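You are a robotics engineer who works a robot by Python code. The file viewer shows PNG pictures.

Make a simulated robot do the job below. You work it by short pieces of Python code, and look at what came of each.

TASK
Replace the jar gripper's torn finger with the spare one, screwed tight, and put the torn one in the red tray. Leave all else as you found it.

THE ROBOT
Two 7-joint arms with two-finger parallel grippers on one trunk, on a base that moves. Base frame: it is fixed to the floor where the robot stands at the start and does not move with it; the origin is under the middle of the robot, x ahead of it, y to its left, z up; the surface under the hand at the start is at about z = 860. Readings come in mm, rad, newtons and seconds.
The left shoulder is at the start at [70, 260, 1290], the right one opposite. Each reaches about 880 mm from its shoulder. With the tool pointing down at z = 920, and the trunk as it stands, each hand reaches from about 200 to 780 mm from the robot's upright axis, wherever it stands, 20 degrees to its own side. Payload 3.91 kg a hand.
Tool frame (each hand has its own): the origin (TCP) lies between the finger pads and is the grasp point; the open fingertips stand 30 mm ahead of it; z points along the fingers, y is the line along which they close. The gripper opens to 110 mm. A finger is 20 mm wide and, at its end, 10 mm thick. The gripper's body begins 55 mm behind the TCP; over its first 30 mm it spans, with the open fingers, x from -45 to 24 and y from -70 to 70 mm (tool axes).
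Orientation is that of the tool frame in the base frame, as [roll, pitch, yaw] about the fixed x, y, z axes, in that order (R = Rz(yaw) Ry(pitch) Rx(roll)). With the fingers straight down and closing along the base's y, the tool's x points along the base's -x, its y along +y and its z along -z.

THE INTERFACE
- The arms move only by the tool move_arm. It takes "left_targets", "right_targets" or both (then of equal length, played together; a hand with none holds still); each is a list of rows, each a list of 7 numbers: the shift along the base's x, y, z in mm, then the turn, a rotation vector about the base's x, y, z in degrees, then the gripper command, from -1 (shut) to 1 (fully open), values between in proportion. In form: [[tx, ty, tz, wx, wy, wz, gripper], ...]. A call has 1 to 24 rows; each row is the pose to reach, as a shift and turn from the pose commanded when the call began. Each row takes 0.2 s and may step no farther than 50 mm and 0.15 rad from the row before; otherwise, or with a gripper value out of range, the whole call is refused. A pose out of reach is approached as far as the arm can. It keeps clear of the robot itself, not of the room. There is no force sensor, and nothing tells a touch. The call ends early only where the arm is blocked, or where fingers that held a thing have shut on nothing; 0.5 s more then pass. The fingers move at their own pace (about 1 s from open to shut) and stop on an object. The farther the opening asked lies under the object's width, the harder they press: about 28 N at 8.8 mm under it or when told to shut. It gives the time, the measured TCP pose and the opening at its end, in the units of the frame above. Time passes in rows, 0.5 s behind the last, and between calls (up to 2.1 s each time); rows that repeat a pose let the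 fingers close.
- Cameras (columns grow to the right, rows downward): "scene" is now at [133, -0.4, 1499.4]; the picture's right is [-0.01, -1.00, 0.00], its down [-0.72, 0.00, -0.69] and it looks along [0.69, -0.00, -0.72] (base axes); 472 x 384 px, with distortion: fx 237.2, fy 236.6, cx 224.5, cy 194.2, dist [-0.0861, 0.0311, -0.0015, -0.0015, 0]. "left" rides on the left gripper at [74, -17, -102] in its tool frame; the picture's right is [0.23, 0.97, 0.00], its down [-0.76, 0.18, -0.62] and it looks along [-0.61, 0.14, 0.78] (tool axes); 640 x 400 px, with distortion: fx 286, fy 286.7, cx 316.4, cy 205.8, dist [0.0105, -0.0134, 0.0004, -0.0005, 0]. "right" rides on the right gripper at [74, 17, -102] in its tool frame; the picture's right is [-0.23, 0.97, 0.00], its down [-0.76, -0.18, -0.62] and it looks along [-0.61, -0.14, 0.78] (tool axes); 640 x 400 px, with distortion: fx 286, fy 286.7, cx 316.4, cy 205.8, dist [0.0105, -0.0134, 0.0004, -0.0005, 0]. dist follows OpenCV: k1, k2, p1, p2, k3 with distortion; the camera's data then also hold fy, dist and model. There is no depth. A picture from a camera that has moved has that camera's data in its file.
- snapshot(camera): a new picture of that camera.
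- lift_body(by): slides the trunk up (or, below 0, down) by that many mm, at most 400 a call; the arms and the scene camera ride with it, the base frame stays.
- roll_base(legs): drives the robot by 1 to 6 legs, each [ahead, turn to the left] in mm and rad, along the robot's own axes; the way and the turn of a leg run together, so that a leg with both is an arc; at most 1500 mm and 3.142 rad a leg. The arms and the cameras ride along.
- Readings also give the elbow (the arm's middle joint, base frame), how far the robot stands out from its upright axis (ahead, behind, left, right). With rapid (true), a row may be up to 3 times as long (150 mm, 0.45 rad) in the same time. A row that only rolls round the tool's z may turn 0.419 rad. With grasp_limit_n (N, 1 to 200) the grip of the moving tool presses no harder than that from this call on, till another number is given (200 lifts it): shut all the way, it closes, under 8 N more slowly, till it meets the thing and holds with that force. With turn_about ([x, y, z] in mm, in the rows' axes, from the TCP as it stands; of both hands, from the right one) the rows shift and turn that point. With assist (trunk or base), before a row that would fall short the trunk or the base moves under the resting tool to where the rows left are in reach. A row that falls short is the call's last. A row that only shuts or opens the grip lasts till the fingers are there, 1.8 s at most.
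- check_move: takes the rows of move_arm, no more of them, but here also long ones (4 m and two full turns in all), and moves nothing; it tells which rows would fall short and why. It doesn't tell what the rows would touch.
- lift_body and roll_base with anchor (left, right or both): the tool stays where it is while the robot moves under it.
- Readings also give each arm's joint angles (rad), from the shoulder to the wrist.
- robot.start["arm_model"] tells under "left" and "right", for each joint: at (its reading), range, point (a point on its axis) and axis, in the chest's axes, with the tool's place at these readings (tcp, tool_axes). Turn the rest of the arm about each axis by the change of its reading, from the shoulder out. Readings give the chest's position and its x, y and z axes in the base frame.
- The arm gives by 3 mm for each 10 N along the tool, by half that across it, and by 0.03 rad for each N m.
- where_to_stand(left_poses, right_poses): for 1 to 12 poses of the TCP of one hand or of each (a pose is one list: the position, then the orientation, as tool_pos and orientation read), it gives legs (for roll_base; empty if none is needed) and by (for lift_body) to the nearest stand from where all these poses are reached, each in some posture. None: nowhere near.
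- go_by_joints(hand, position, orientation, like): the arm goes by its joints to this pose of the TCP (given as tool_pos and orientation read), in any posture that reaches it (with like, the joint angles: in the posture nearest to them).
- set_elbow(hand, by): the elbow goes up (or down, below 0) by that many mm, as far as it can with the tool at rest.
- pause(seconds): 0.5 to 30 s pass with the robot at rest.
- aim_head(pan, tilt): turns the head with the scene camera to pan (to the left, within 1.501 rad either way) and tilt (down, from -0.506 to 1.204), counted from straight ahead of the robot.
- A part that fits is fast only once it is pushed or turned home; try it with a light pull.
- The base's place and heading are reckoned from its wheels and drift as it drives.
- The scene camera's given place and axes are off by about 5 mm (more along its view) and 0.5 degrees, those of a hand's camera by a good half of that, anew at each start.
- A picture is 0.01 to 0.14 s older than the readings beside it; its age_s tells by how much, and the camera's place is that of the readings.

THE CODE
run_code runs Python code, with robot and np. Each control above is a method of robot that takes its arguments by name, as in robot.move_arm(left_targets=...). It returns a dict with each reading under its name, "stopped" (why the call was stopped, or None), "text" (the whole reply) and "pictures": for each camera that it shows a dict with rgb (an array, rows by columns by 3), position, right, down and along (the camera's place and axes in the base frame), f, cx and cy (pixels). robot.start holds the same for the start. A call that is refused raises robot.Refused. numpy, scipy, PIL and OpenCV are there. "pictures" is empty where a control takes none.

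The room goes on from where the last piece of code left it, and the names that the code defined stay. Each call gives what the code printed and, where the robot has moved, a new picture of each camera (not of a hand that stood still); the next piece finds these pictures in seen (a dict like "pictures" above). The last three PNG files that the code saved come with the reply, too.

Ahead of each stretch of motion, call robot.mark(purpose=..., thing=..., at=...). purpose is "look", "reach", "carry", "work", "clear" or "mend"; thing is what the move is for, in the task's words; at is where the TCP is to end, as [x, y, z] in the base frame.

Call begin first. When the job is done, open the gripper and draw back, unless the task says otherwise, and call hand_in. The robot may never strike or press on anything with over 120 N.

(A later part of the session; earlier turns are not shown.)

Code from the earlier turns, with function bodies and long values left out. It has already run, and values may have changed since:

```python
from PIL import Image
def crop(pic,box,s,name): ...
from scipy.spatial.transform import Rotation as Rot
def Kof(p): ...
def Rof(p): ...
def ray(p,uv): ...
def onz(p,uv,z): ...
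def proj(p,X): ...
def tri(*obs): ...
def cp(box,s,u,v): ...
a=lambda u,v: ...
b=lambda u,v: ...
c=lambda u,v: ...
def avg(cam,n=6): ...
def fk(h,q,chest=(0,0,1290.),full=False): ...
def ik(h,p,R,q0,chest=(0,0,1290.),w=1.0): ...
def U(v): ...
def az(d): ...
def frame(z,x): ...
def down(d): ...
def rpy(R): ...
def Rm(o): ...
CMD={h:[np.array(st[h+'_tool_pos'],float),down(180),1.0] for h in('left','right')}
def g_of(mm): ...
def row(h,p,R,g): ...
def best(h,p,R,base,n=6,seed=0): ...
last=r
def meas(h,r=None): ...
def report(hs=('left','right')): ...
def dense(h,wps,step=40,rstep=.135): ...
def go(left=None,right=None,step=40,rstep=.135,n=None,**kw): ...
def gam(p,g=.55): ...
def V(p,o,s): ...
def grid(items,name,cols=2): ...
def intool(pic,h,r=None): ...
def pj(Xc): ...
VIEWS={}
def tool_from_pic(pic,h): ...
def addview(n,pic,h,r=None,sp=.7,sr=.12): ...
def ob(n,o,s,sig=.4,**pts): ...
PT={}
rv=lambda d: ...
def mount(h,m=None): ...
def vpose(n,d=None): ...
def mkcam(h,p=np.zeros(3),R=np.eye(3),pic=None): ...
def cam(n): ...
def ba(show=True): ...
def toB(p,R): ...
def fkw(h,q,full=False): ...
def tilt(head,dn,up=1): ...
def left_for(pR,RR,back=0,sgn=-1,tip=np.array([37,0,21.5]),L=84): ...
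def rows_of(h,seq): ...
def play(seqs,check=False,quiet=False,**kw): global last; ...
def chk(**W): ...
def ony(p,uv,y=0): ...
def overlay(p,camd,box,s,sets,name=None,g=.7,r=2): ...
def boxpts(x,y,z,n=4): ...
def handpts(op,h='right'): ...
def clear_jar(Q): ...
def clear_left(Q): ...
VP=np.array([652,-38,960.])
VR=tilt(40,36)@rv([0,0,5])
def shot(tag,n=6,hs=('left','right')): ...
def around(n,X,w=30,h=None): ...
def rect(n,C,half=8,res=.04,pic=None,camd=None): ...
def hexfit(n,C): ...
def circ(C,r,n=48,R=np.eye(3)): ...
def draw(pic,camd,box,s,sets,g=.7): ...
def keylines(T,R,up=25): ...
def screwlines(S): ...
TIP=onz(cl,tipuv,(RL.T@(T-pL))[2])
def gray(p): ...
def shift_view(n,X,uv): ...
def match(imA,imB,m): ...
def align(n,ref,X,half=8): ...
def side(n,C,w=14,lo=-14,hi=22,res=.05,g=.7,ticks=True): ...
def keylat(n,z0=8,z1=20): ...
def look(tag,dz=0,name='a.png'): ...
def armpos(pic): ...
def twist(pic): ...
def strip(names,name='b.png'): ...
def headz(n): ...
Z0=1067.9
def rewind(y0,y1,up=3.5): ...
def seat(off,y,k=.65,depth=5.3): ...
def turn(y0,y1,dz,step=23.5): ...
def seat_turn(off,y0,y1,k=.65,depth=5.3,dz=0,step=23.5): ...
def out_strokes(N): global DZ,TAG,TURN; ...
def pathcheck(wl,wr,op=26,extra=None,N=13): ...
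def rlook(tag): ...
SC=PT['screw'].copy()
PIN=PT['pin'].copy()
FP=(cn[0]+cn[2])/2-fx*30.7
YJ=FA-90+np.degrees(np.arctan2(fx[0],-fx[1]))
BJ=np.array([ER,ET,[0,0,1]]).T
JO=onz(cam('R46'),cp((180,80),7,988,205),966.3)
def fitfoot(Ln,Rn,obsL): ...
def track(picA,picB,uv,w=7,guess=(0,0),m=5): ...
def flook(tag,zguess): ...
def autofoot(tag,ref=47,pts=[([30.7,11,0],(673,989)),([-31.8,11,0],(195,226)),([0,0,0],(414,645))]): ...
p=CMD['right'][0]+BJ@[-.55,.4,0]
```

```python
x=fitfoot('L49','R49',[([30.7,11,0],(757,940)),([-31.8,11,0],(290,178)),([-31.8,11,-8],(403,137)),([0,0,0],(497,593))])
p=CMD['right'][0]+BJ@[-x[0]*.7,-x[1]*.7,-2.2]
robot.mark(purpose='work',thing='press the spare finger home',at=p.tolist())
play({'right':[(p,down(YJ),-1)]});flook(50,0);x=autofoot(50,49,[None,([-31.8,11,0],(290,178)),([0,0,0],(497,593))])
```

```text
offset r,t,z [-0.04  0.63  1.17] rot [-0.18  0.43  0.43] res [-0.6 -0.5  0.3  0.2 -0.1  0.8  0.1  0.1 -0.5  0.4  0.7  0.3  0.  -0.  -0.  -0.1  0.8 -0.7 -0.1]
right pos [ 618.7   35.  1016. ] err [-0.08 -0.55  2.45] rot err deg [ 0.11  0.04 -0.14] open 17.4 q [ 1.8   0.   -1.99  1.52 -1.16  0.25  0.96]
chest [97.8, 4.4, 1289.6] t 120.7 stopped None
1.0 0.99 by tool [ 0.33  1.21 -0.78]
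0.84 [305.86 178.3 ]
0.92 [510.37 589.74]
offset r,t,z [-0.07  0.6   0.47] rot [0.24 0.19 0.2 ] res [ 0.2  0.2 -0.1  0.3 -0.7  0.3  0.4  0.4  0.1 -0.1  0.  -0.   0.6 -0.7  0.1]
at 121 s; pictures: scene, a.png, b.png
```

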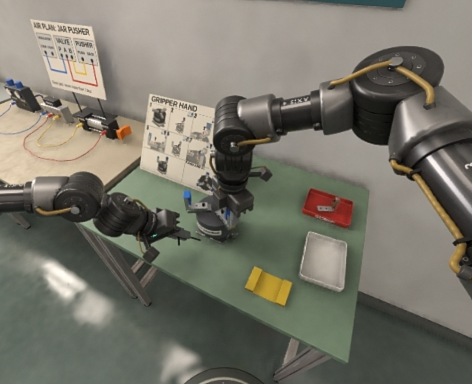

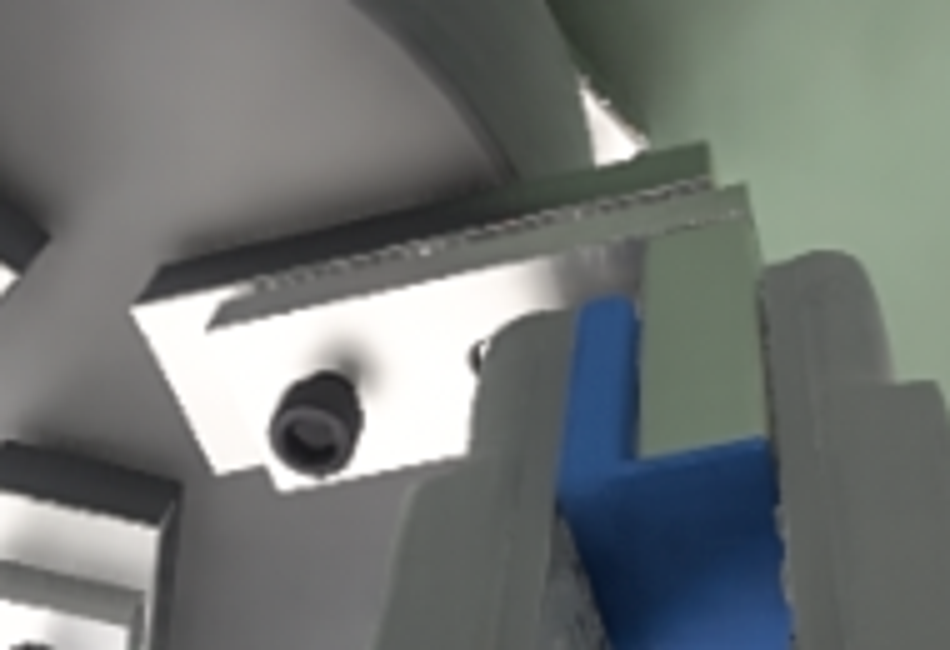

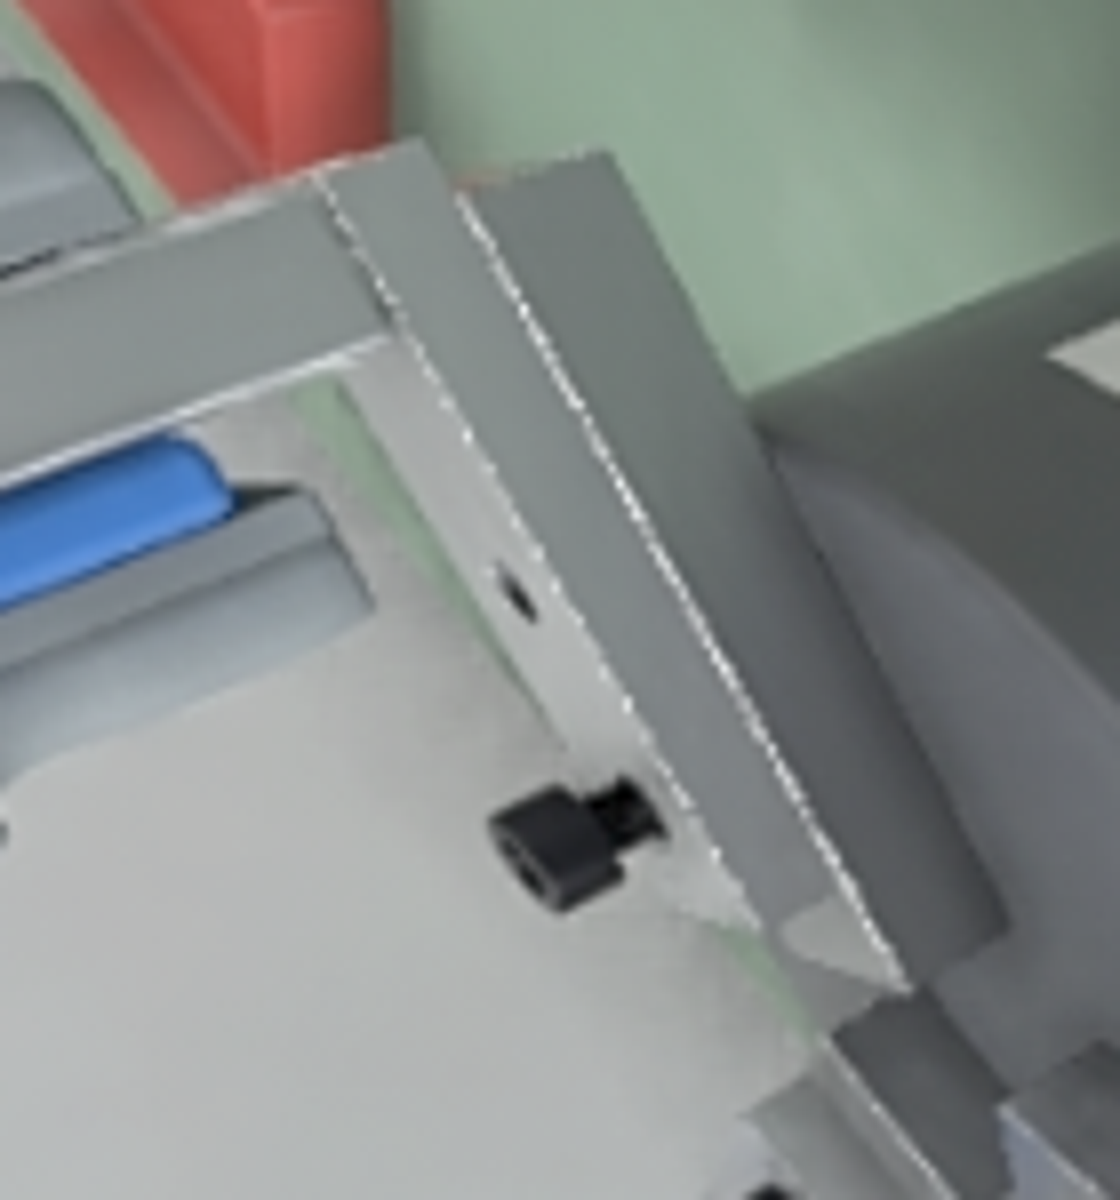

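```python
p=CMD['right'][0]+[0,0,1.5];ex=down(YJ)[:,0]
robot.mark(purpose='clear',thing='spare finger',at=(p+ex*50+[0,0,8]).tolist())
play({'right':[(p,down(YJ),-1),(p,down(YJ),g_of(28))]+[(p+ex*d+[0,0,d*.16],down(YJ),g_of(28)) for d in (10,28,50)]});shot(51)
crop(gam(L51,.7),(80,60,220,210),6,'b.png')
wr=[([655,-55,1000],tilt(10,70),g_of(24)),(VP,VR,g_of(24))]
KP=np.array([651.2,62.4,1067.9])
wl=[([570,175,1075],rv([-20,-4,24])@down(150),-1),([622,90,1122],down(160),-1),(KP+[0,0,35],down(160),-1),(KP+[0,0,13],down(160),-1)]
pathcheck(wl,wr);print(chk(left=wl,right=wr))
```

```text
right pos [ 651.6   -5.  1023.1] err [ 1.72 -1.39  0.05] rot err deg [ 0.18 -0.05 -0.03] open 28.5 q [ 1.81  0.09 -2.02  1.5  -1.16  0.27  0.84]
chest [98.1, 4.3, 1289.6] t 122.6 stopped None
0.0 [ 650.   -4. 1023.] [578. 172. 964.] jarR 13 jarL 24 hands 109 minz 993 897
0.08 [ 651.  -11. 1020.] [576. 173. 988.] jarR 15 jarL 31 hands 95 minz 989 917
0.17 [ 651.  -18. 1017.] [ 575.  173. 1012.] jarR 20 jarL 38 hands 85 minz 985 938
0.25 [ 652.  -25. 1013.] [ 573.  174. 1035.] jarR 26 jarL 45 hands 78 minz 981 959
0.33 [ 653.  -32. 1010.] [ 571.  175. 1059.] jarR 29 jarL 52 hands 78 minz 978 980
0.42 [ 653.  -39. 1007.] [ 574.  169. 1078.] jarR 24 jarL 54 hands 85 minz 975 997
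0.5 [ 654.  -46. 1004.] [ 584.  152. 1088.] jarR 19 jarL 45 hands 77 minz 972 1005
0.58 [ 655.  -53. 1001.] [ 595.  134. 1098.] jarR 20 jarL 41 hands 63 minz 969 1013
0.67 [655. -52. 994.] [ 606.  116. 1107.] jarR 18 jarL 43 hands 58 minz 961 1022
0.75 [654. -49. 985.] [ 617.   99. 1117.] jarR 16 jarL 47 hands 67 minz 953 1031
0.83 [653. -45. 977.] [ 631.   82. 1116.] jarR 16 jarL 35 hands 63 minz 946 1030
0.92 [653. -42. 968.] [ 648.   65. 1105.] jarR 19 jarL 29 hands 61 minz 939 1019
1.0 [652. -38. 960.] [ 651.   62. 1081.] jarR 25 jarL 13 hands 57 minz 933 995
every row is in reach
at 123 s; pictures: scene, right, b.png
```

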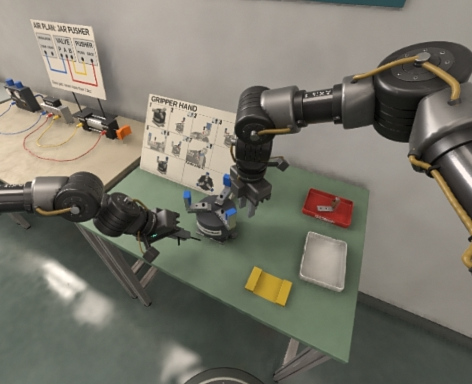

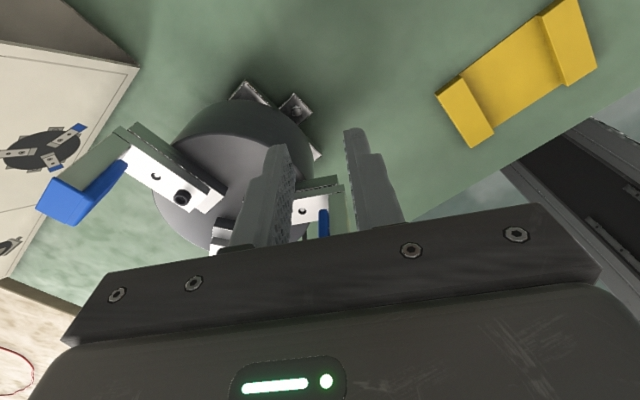

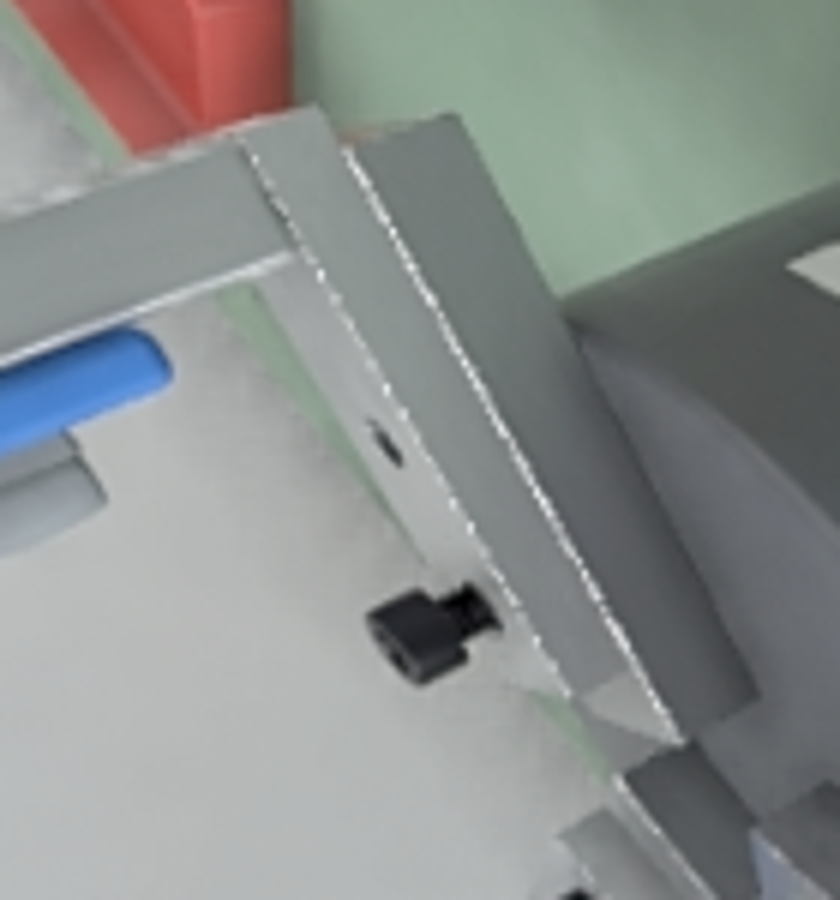

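```python
wr=[([657,-72,1010],tilt(10,70),g_of(24)),(VP,VR,g_of(24))]
robot.mark(purpose='carry',thing='hex key',at=(KP+[0,0,13]).tolist())
if go(right=wr,left=wl,step=16,check=True):
    go(right=wr,left=wl,step=16);TAG=52;DZ=5;off=look(52,5);print(np.array(headz('R52')))
    ims=[rect(n,SC+[0,0,5]) for n in('R52','L52','R32')]
    ims=[np.clip(i.astype(float)*k,0,255).astype(np.uint8) for i,k in zip(ims,(1.5,3.5,4))]
    ims2=[np.clip(rect(n,onz(cam(n),uv,z)).astype(float)*3,0,255).astype(np.uint8) for n,uv,z in [('R50',cp((180,80),5,308,437),985),('R46',cp((180,80),7,448,598),995),('R47',cp((180,80),5,320,428),988)]]
    Image.fromarray(np.vstack([np.hstack(ims),np.hstack(ims2)])).save('b.png')
```

```text
18 rows: every row is in reach
left pos [ 653.8   61.1 1080.3] err [ 2.6 -1.3 -0.6] rot err deg [0.07 0.1  0.08] open 4.7 q [ 1.93 -0.1  -2.04  1.32 -1.17  0.46  2.54]
right pos [653.1 -39.8 959.7] err [ 1.1 -1.8 -0.3] rot err deg [-0.09  0.1  -0.17] open 25.6 q [ 1.46  0.59 -2.15  2.03  0.   -0.82 -1.32]
chest [95.8, 4.0, 1290.6] t 126.7 stopped None
match 0.92 0.86 [ 0.21 -0.74  0.13] [ 0.33 -0.79 -1.01] tip-screw [ 0.19 -1.51 14.33] lat pred 0.38 seen 0.60 width 5.60 [ 0.99 -0.12  0.  ]
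[4.65 0.15 0.92]
at 127 s; pictures: scene, right, left, a.png, b.png
```

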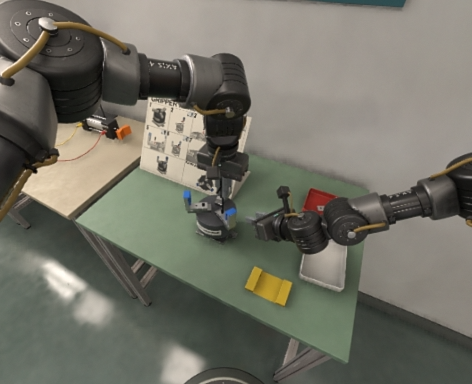

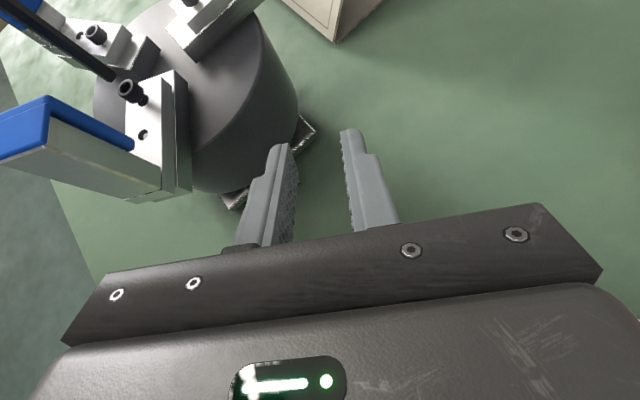

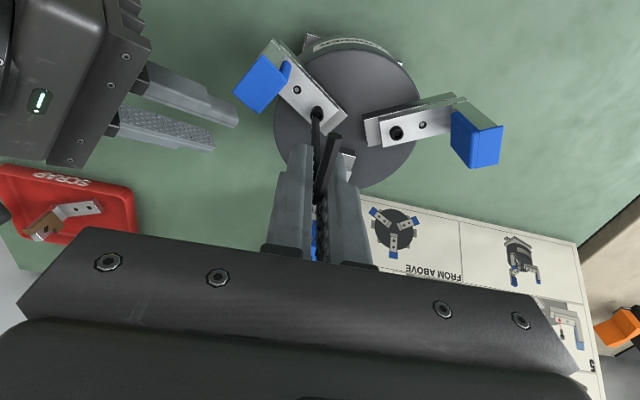

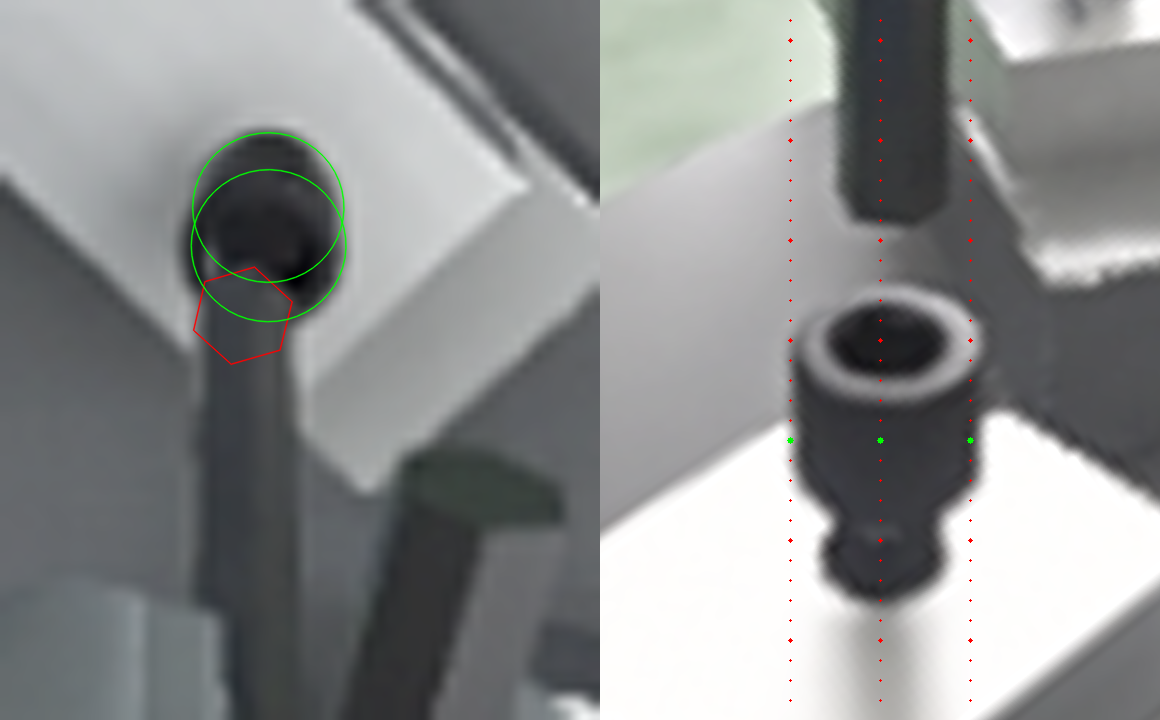

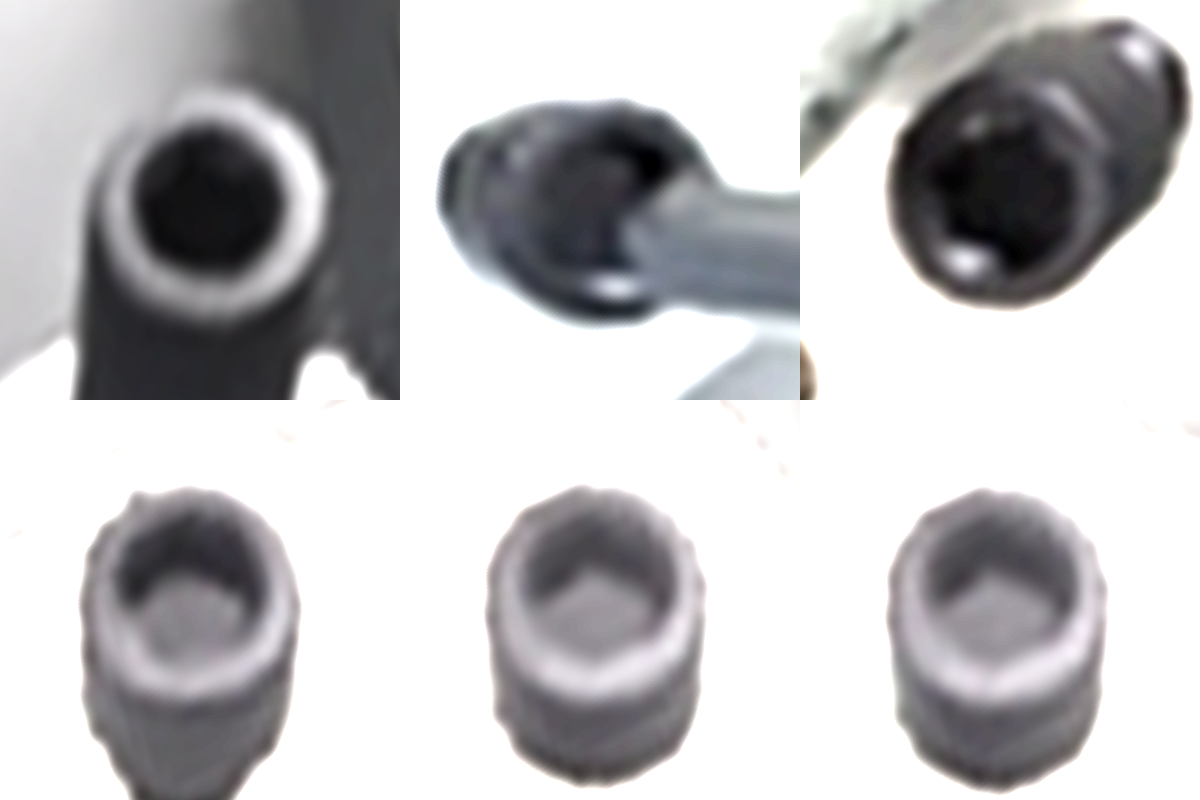

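```python
def look(tag,dz=0,name='a.png'):
    shot(tag,4);Ln,Rn='L%s'%tag,'R%s'%tag
    VIEWS[Rn]['d']=VIEWS['R11']['d'].copy()
    s1=align(Ln,'L11',PT['pin']);s2=align(Rn,'R11',PT['j1'])
    pL,RL=vpose(Ln);T=pL+RL@TIP;lat,wd,e=keylat(Rn,8+dz,20+dz)
    print('match',s1,s2,'tip-screw',T-SC,'lat pred %.2f seen %.2f width %.2f'%((T-SC)@e,lat,wd),'twist',twist(VIEWS[Ln]['pic']))
    S=SC+[0,0,dz]
    ims=[draw(VIEWS[Ln]['pic'],cam(Ln),(295,95,345,155),12,[keylines(T,RL)[:1],screwlines(S)[::2],[circ(PT['pin'],3)]]),side(Rn,SC)[0]]
    Image.fromarray(np.hstack(ims)).save(name);return T-SC
for n in ('R13','R16','R27','R30','R52'):
    VIEWS[n]['d']=VIEWS['R11']['d'].copy();print(n,align(n,'R11',PT['j1']),np.array(headz(n)))
DZ=5;p=CMD['left'][0]+[-.15,1.05,0];p[2]=Z0+DZ+1.2
robot.mark(purpose='carry',thing='hex key',at=p.tolist())
go(left=[(p,down(160),-1)],n=2);TAG=53;off=look(53,5)
```

```text
R13 1.0 [0. 0. 1.]
R16 0.99 [ 0.9  -0.25  0.98]
R27 1.0 [ 5.15 -0.25  0.97]
R30 0.99 [ 5.1  -0.5   0.91]
R52 1.0 [ 5.   -0.15  0.93]
left pos [ 653.2   61.4 1072.1] err [ 2.15 -2.05 -2.  ] rot err deg [0.07 0.1  0.08] open 4.7 q [ 1.91 -0.09 -2.04  1.32 -1.17  0.45  2.54]
chest [95.6, 3.7, 1290.6] t 127.6 stopped None
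match 0.92 0.99 tip-screw [-0.02  0.02  6.09] lat pred -0.02 seen -0.70 width 5.50 twist 341.95
at 128 s; pictures: scene, left, a.png
```

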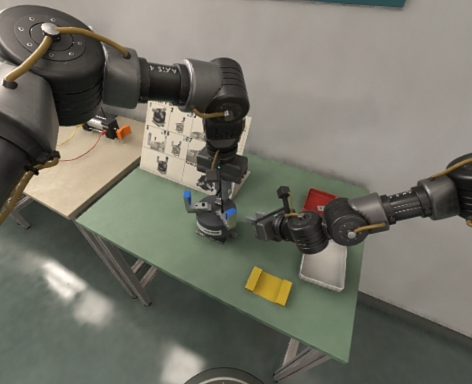

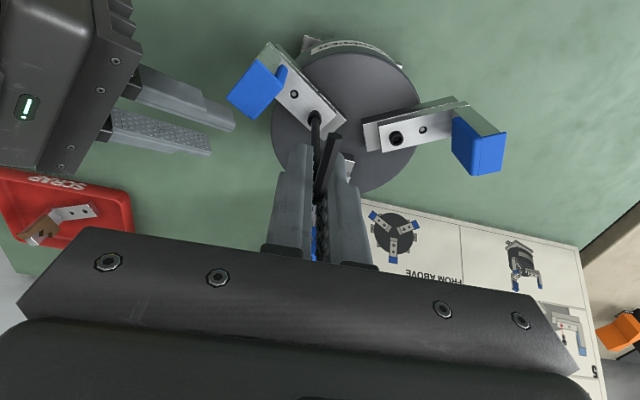

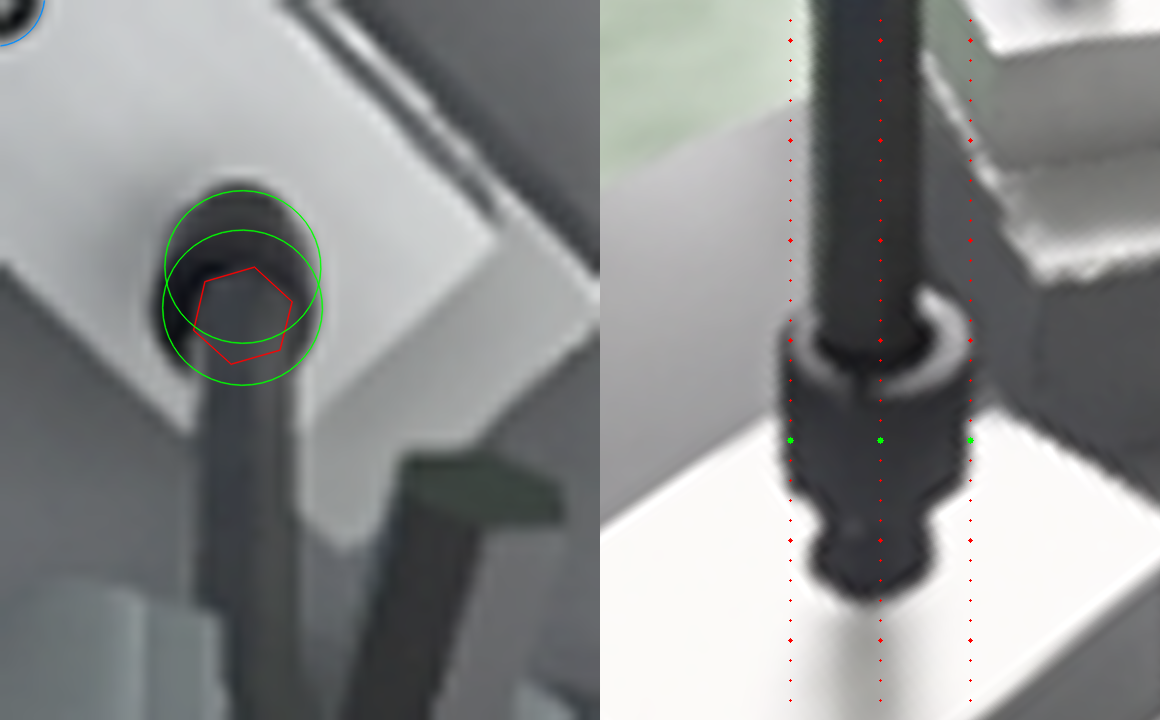

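```python
BIAS=np.array([-.45,.5,0])
robot.mark(purpose='work',thing='hex key into the screw',at=[651.3,63,Z0+DZ-5.3])
seat(off+BIAS,160,k=.9);TAG=54;o=look(54,5);print(np.array(headz('R54')))
```

```text
left pos [ 653.4   62.  1067.4] err [ 1.93 -0.99 -0.2 ] rot err deg [-0.1   0.16  0.14] open 4.7 q [ 1.9  -0.09 -2.04  1.32 -1.16  0.44  2.54]
chest [95.5, 3.5, 1290.6] t 128.6 stopped None
match 0.93 0.99 tip-screw [ 0.22 -0.32  2.44] lat pred 0.26 seen -0.23 width 5.55 twist 342.0
[ 5.05 -0.3   0.97]
at 129 s; pictures: scene, left, a.png
```

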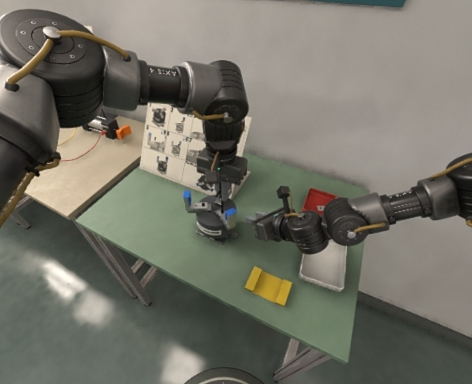

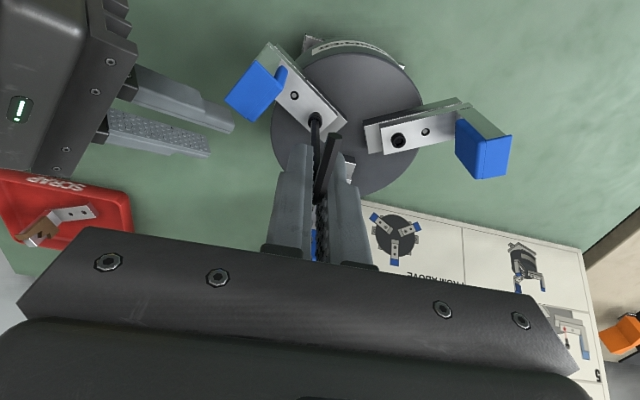

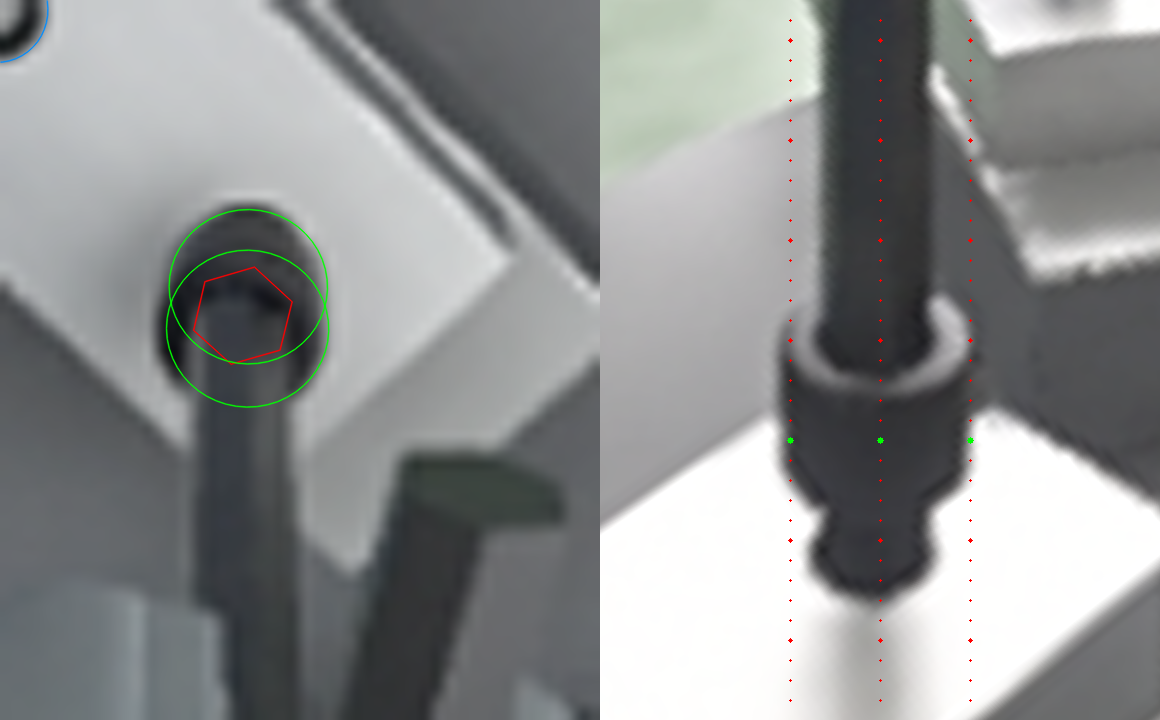

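```python
p=CMD['left'][0]+[0,0,-1.0]
robot.mark(purpose='work',thing='screw in the screw',at=p.tolist())
play({'left':[(p,down(157),-1)]+[(p,down(y),-1) for y in np.linspace(157,-140,15)[1:]]});TIN=300;TAG=55;o=look(55,4.2);print(np.array(headz('R55')))
```

```text
left pos [ 652.5   62.1 1067. ] err [ 1.03 -0.89  0.4 ] rot err deg [-0.24 -0.21  0.31] open 4.7 q [ 2.01 -0.14 -2.26  1.39 -0.89  0.56 -2.54]
chest [96.3, 4.2, 1290.7] t 132.0 stopped None
match 0.66 1.0 tip-screw [ 0.32 -0.38  1.02] lat pred 0.37 seen -0.28 width 5.55 twist 341.55
[ 4.15 -0.2   0.96]
at 132 s; pictures: scene, left, a.png
```

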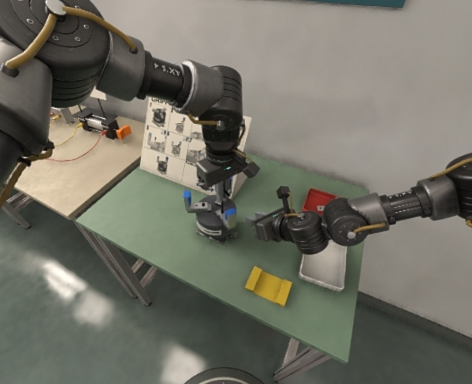

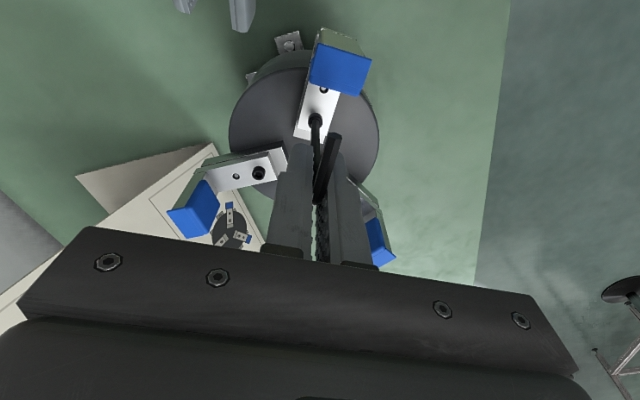

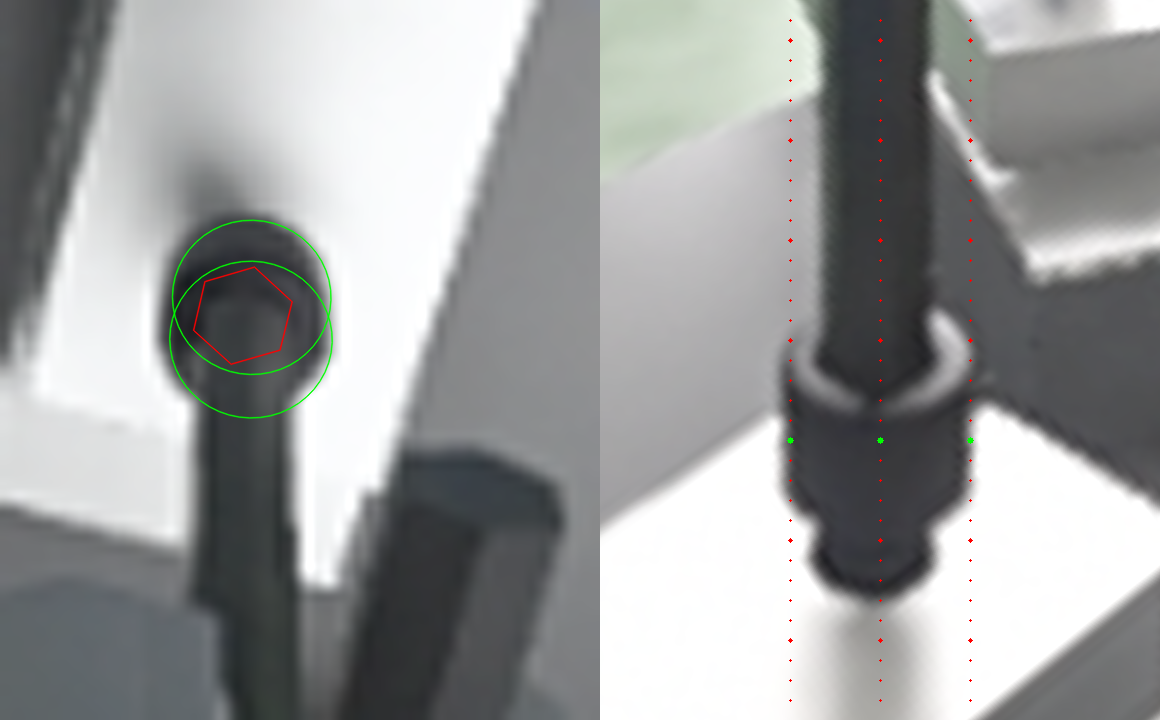

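```python
DZ=4.15;BIAS=np.array([-.28,.33,0])
def in_strokes(N):
    global DZ,TAG,TIN
    names=[]
    for i in range(N):
        robot.mark(purpose='work',thing='screw in the screw',at=[651.3,63,float(Z0+DZ-6.2)])
        if not rewind(-140,162): break
        TAG+=1;off=look(TAG,DZ)+BIAS;hz=headz('R%d'%TAG);print('HEAD before',np.array(hz));names.append('R%d'%TAG)
        if abs(hz[0]-DZ)>.4 or abs(hz[1]+.2)>.4 or np.linalg.norm(off[:2])>1.7: print('odd');break
        if not seat_turn(off,162,-140,k=.75,depth=6.2): break
        TIN+=300;TAG+=1;o=look(TAG,DZ-.83);hz=headz('R%d'%TAG);print('HEAD after',TIN,np.array(hz));names.append('R%d'%TAG)
        drop=DZ-hz[0];DZ=hz[0]
        if drop<.62: print('no full drop');break
    strip(names[-4:])
in_strokes(2)
```

```text
left pos [ 652.7   62.6 1072.6] err [ 1.23 -0.39 -0.65] rot err deg [ 0.18 -0.12 -0.02] open 4.7 q [ 1.86 -0.07 -1.93  1.29 -1.28  0.38  2.52]
chest [96.9, 5.3, 1289.3] t 135.6 stopped None
match 0.92 0.99 tip-screw [-0.3   0.67  6.87] lat pred -0.39 seen -0.78 width 5.55 twist 341.55
HEAD before [ 4.15 -0.3   0.98]
left pos [ 653.7   59.9 1065.6] err [ 1.8  -2.33 -0.25] rot err deg [ 0.2   0.17 -0.2 ] open 4.7 q [ 2.   -0.15 -2.26  1.37 -0.9   0.56 -2.55]
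chest [95.9, 5.6, 1290.7] t 139.6 stopped None
match 0.66 0.99 tip-screw [ 0.44 -0.46  0.06] lat pred 0.50 seen -0.08 width 5.55 twist 341.5
HEAD after 600 [ 3.35 -0.2   0.96]
left pos [ 652.6   62.5 1069.8] err [ 0.7   0.27 -2.65] rot err deg [-0.19 -0.12 -0.25] open 4.7 q [ 1.88 -0.08 -1.98  1.31 -1.22  0.41  2.55]
chest [97.6, 6.1, 1288.9] t 143.3 stopped None
match 0.93 0.99 tip-screw [-0.72  0.09  4.83] lat pred -0.72 seen -1.38 width 5.55 twist 341.5
HEAD before [ 3.4  -0.35  0.96]
left pos [ 653.6   61.6 1065.6] err [ 0.95 -0.32  0.55] rot err deg [-0.25 -0.21 -0.09] open 4.7 q [ 2.   -0.14 -2.26  1.38 -0.89  0.55 -2.55]
chest [96.8, 5.5, 1290.7] t 147.2 stopped None
match 0.64 0.99 tip-screw [ 0.43 -0.42 -0.76] lat pred 0.48 seen -0.18 width 5.55 twist 341.5
HEAD after 900 [ 2.5  -0.2   0.96]
at 147 s; pictures: scene, a.png, b.png
```

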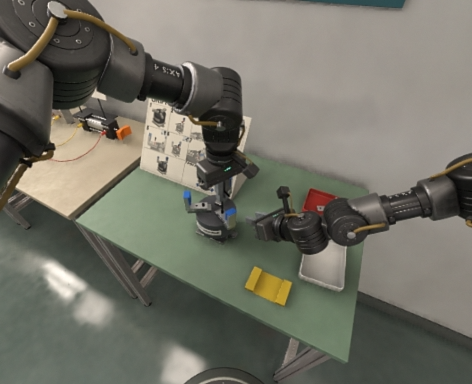

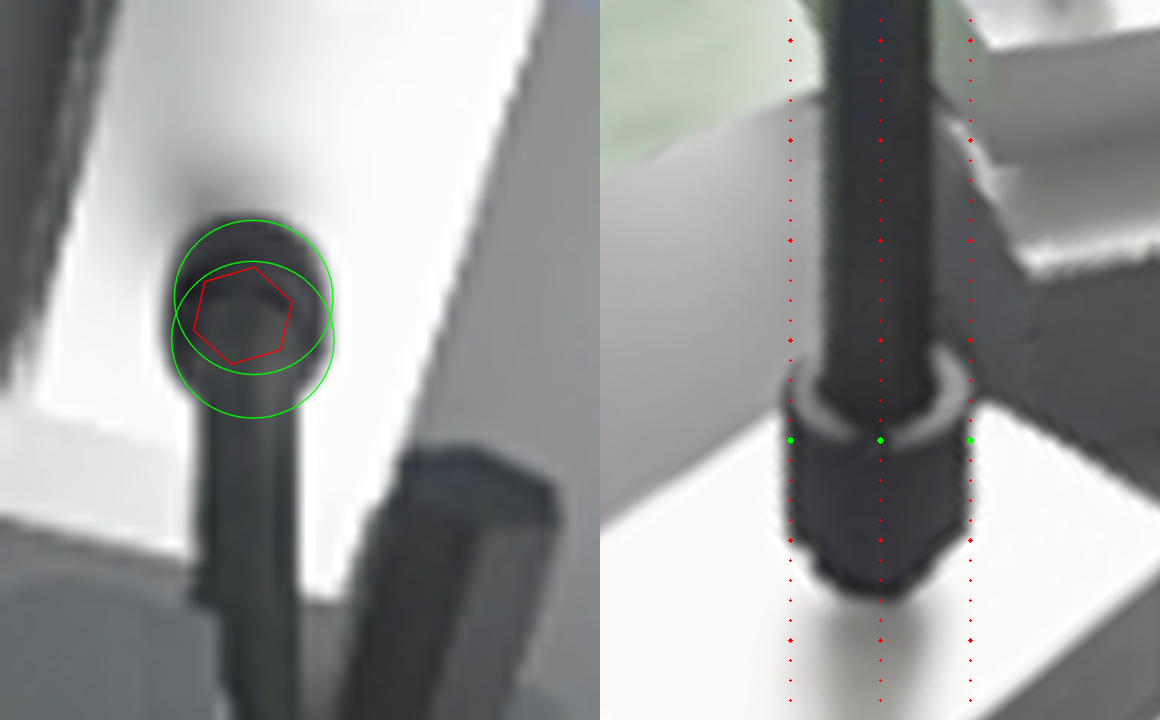

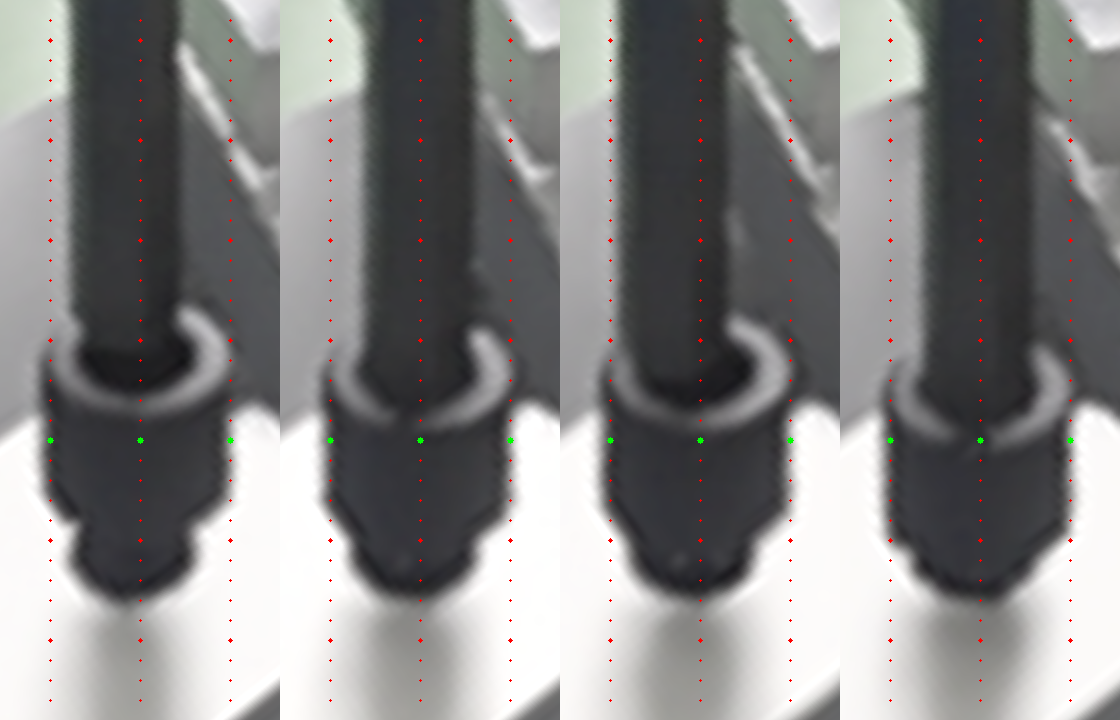

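```python
in_strokes(2)
```

```text
left pos [ 655.    60.9 1070. ] err [ 2.35 -1.02 -1.6 ] rot err deg [ 0.21 -0.01 -0.31] open 4.7 q [ 1.87 -0.09 -1.98  1.28 -1.24  0.41  2.53]
chest [97.1, 4.6, 1289.9] t 150.7 stopped None
match 0.92 0.99 tip-screw [ 1.64 -0.92  4.89] lat pred 1.75 seen 1.30 width 5.70 twist 341.5
HEAD before [ 2.55 -0.25  0.72]
left pos [ 653.2   62.3 1064.8] err [ 1.57 -0.07  0.6 ] rot err deg [ 0.04 -0.19 -0.03] open 4.7 q [ 2.02 -0.15 -2.29  1.39 -0.85  0.57 -2.52]
chest [95.6, 4.3, 1289.9] t 154.6 stopped None
match 0.62 0.99 tip-screw [ 0.3  -0.42 -1.36] lat pred 0.36 seen -0.35 width 5.50 twist 341.5
HEAD after 1200 [ 1.7  -0.35  0.99]
left pos [ 653.1   61.7 1070.1] err [ 1.47 -0.67 -0.7 ] rot err deg [ 0.12  0.08 -0.08] open 4.7 q [ 1.87 -0.09 -1.97  1.29 -1.24  0.41  2.54]
chest [97.7, 3.8, 1289.8] t 158.0 stopped None
match 0.93 0.99 tip-screw [ 0.77 -0.76  4.93] lat pred 0.86 seen 0.40 width 5.60 twist 341.5
HEAD before [ 1.7  -0.35  0.97]
left pos [ 653.4   61.  1063.5] err [ 2.13 -1.69  0.1 ] rot err deg [-0.24 -0.13  0.08] open 4.7 q [ 2.02 -0.15 -2.29  1.4  -0.85  0.56 -2.52]
chest [97.4, 3.4, 1289.7] t 161.9 stopped None
match 0.66 0.99 tip-screw [ 0.25 -0.35 -1.99] lat pred 0.30 seen -0.30 width 5.50 twist 341.5
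HEAD after 1500 [ 0.9  -0.25  0.98]
at 162 s; pictures: scene, a.png, b.png
```

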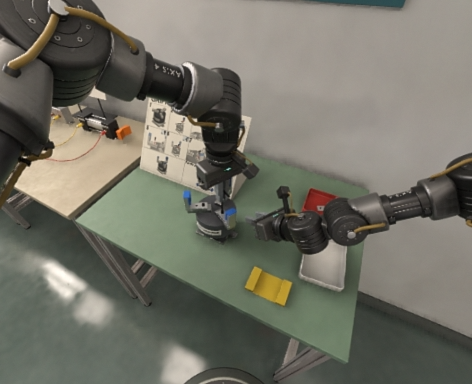

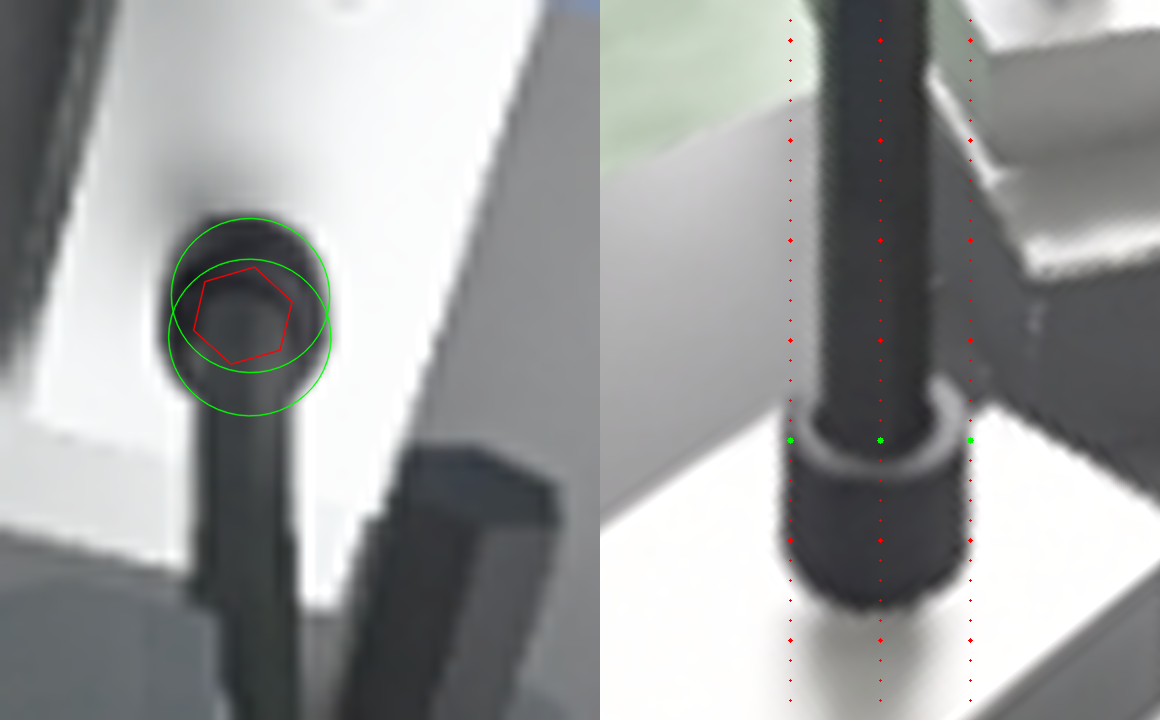

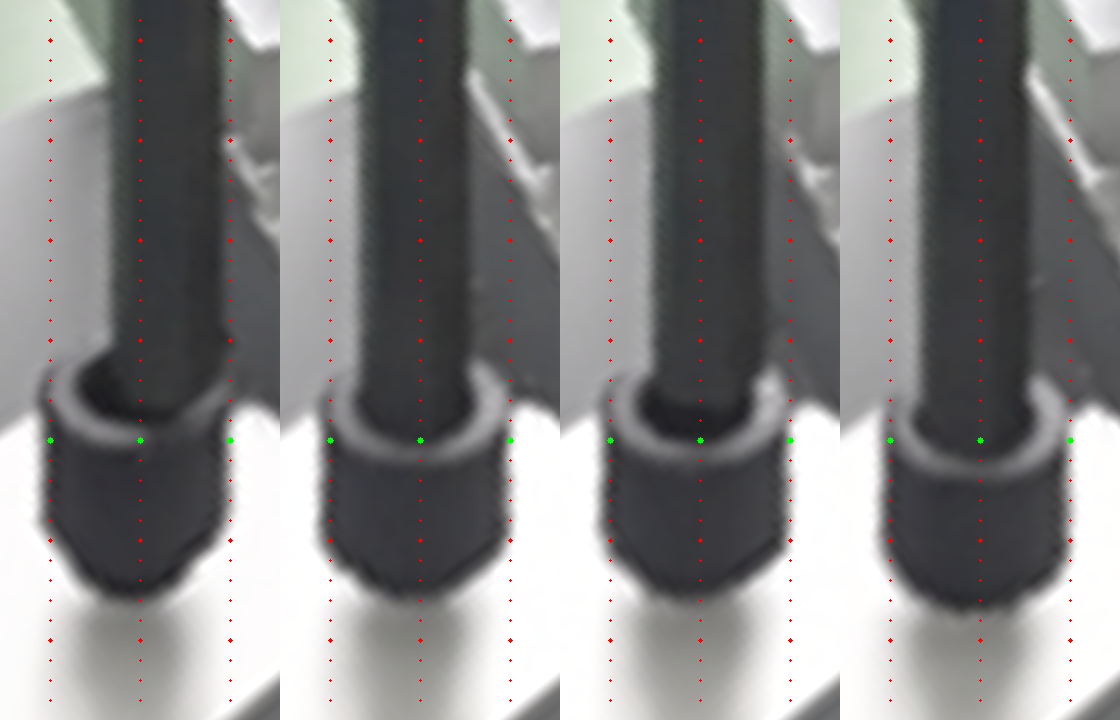

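```python
robot.mark(purpose='work',thing='tighten the screw',at=[651.3,62.6,float(Z0+DZ-6.6)])
rewind(-140,162);TAG+=1;off=look(TAG,DZ)+BIAS
def resist():
    pic=avg('left',3);p,R=meas('left');lag=np.degrees(Rot.from_matrix(R@CMD['left'][1].T).as_rotvec())[2];tw=twist(pic)
    print('  lag %.2f twist %.2f open %.1f'%(lag,tw,last['left_opening']));return lag,tw,last['left_opening']
if np.linalg.norm(off[:2])<1.7:
    seat_turn(off,162,-100,k=.75,depth=6.6);TAG+=1;look(TAG,.2);print(np.array(headz('R%d'%TAG)));YW=-100
    lag,tw,op=resist()
    while YW>-158 and abs(tw-341.5)<.7 and lag<.7 and op<5.0:
        YW-=15;play({'left':[(CMD['left'][0],down(YW+7.5),-1),(CMD['left'][0],down(YW),-1)]},quiet=True);print(YW);lag,tw,op=resist()
    TAG+=1;look(TAG,0);print(np.array(headz('R%d'%TAG)));report(('left',))
```

```text
left pos [ 653.1   61.8 1070.9] err [ 1.83 -0.89  0.9 ] rot err deg [-0.3  -0.08 -0.2 ] open 4.7 q [ 1.86 -0.07 -1.95  1.3  -1.25  0.38  2.54]
chest [97.8, 4.1, 1290.0] t 165.4 stopped None
match 0.93 0.99 tip-screw [-0.25 -0.08  3.92] lat pred -0.24 seen -0.90 width 5.60 twist 341.5
left pos [ 651.7   62.2 1064.6] err [ 0.03 -0.3   2.4 ] rot err deg [ 0.11 -0.35 -0.04] open 4.7 q [ 2.   -0.14 -2.24  1.38 -0.92  0.53 -1.86]
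chest [96.7, 4.3, 1290.0] t 169.1 stopped None
match 0.82 0.99 tip-screw [ 0.12 -0.45 -2.13] lat pred 0.18 seen -0.43 width 4.85 twist 341.5
[ 0.1  -0.25  0.98]
  lag -0.04 twist 341.50 open 4.7
-115
  lag -0.22 twist 341.50 open 4.7
-130
  lag -0.00 twist 341.50 open 4.7
-145
  lag 0.04 twist 341.50 open 4.7
-160
  lag 0.14 twist 339.55 open 4.7
match 0.67 0.99 tip-screw [ 0.44 -0.29 -3.28] lat pred 0.47 seen -0.23 width 4.85 twist 339.55
[-0.05 -0.25  0.97]
left pos [ 653.9   61.  1063.3] err [ 2.23 -1.5   1.1 ] rot err deg [-0.17 -0.12  0.14] open 4.7 q [ 2.03 -0.16 -2.32  1.4  -0.81  0.58 -2.85]
chest [97.1, 4.0, 1289.5] t 172.5 stopped None
at 172 s; pictures: scene, left, a.png
```

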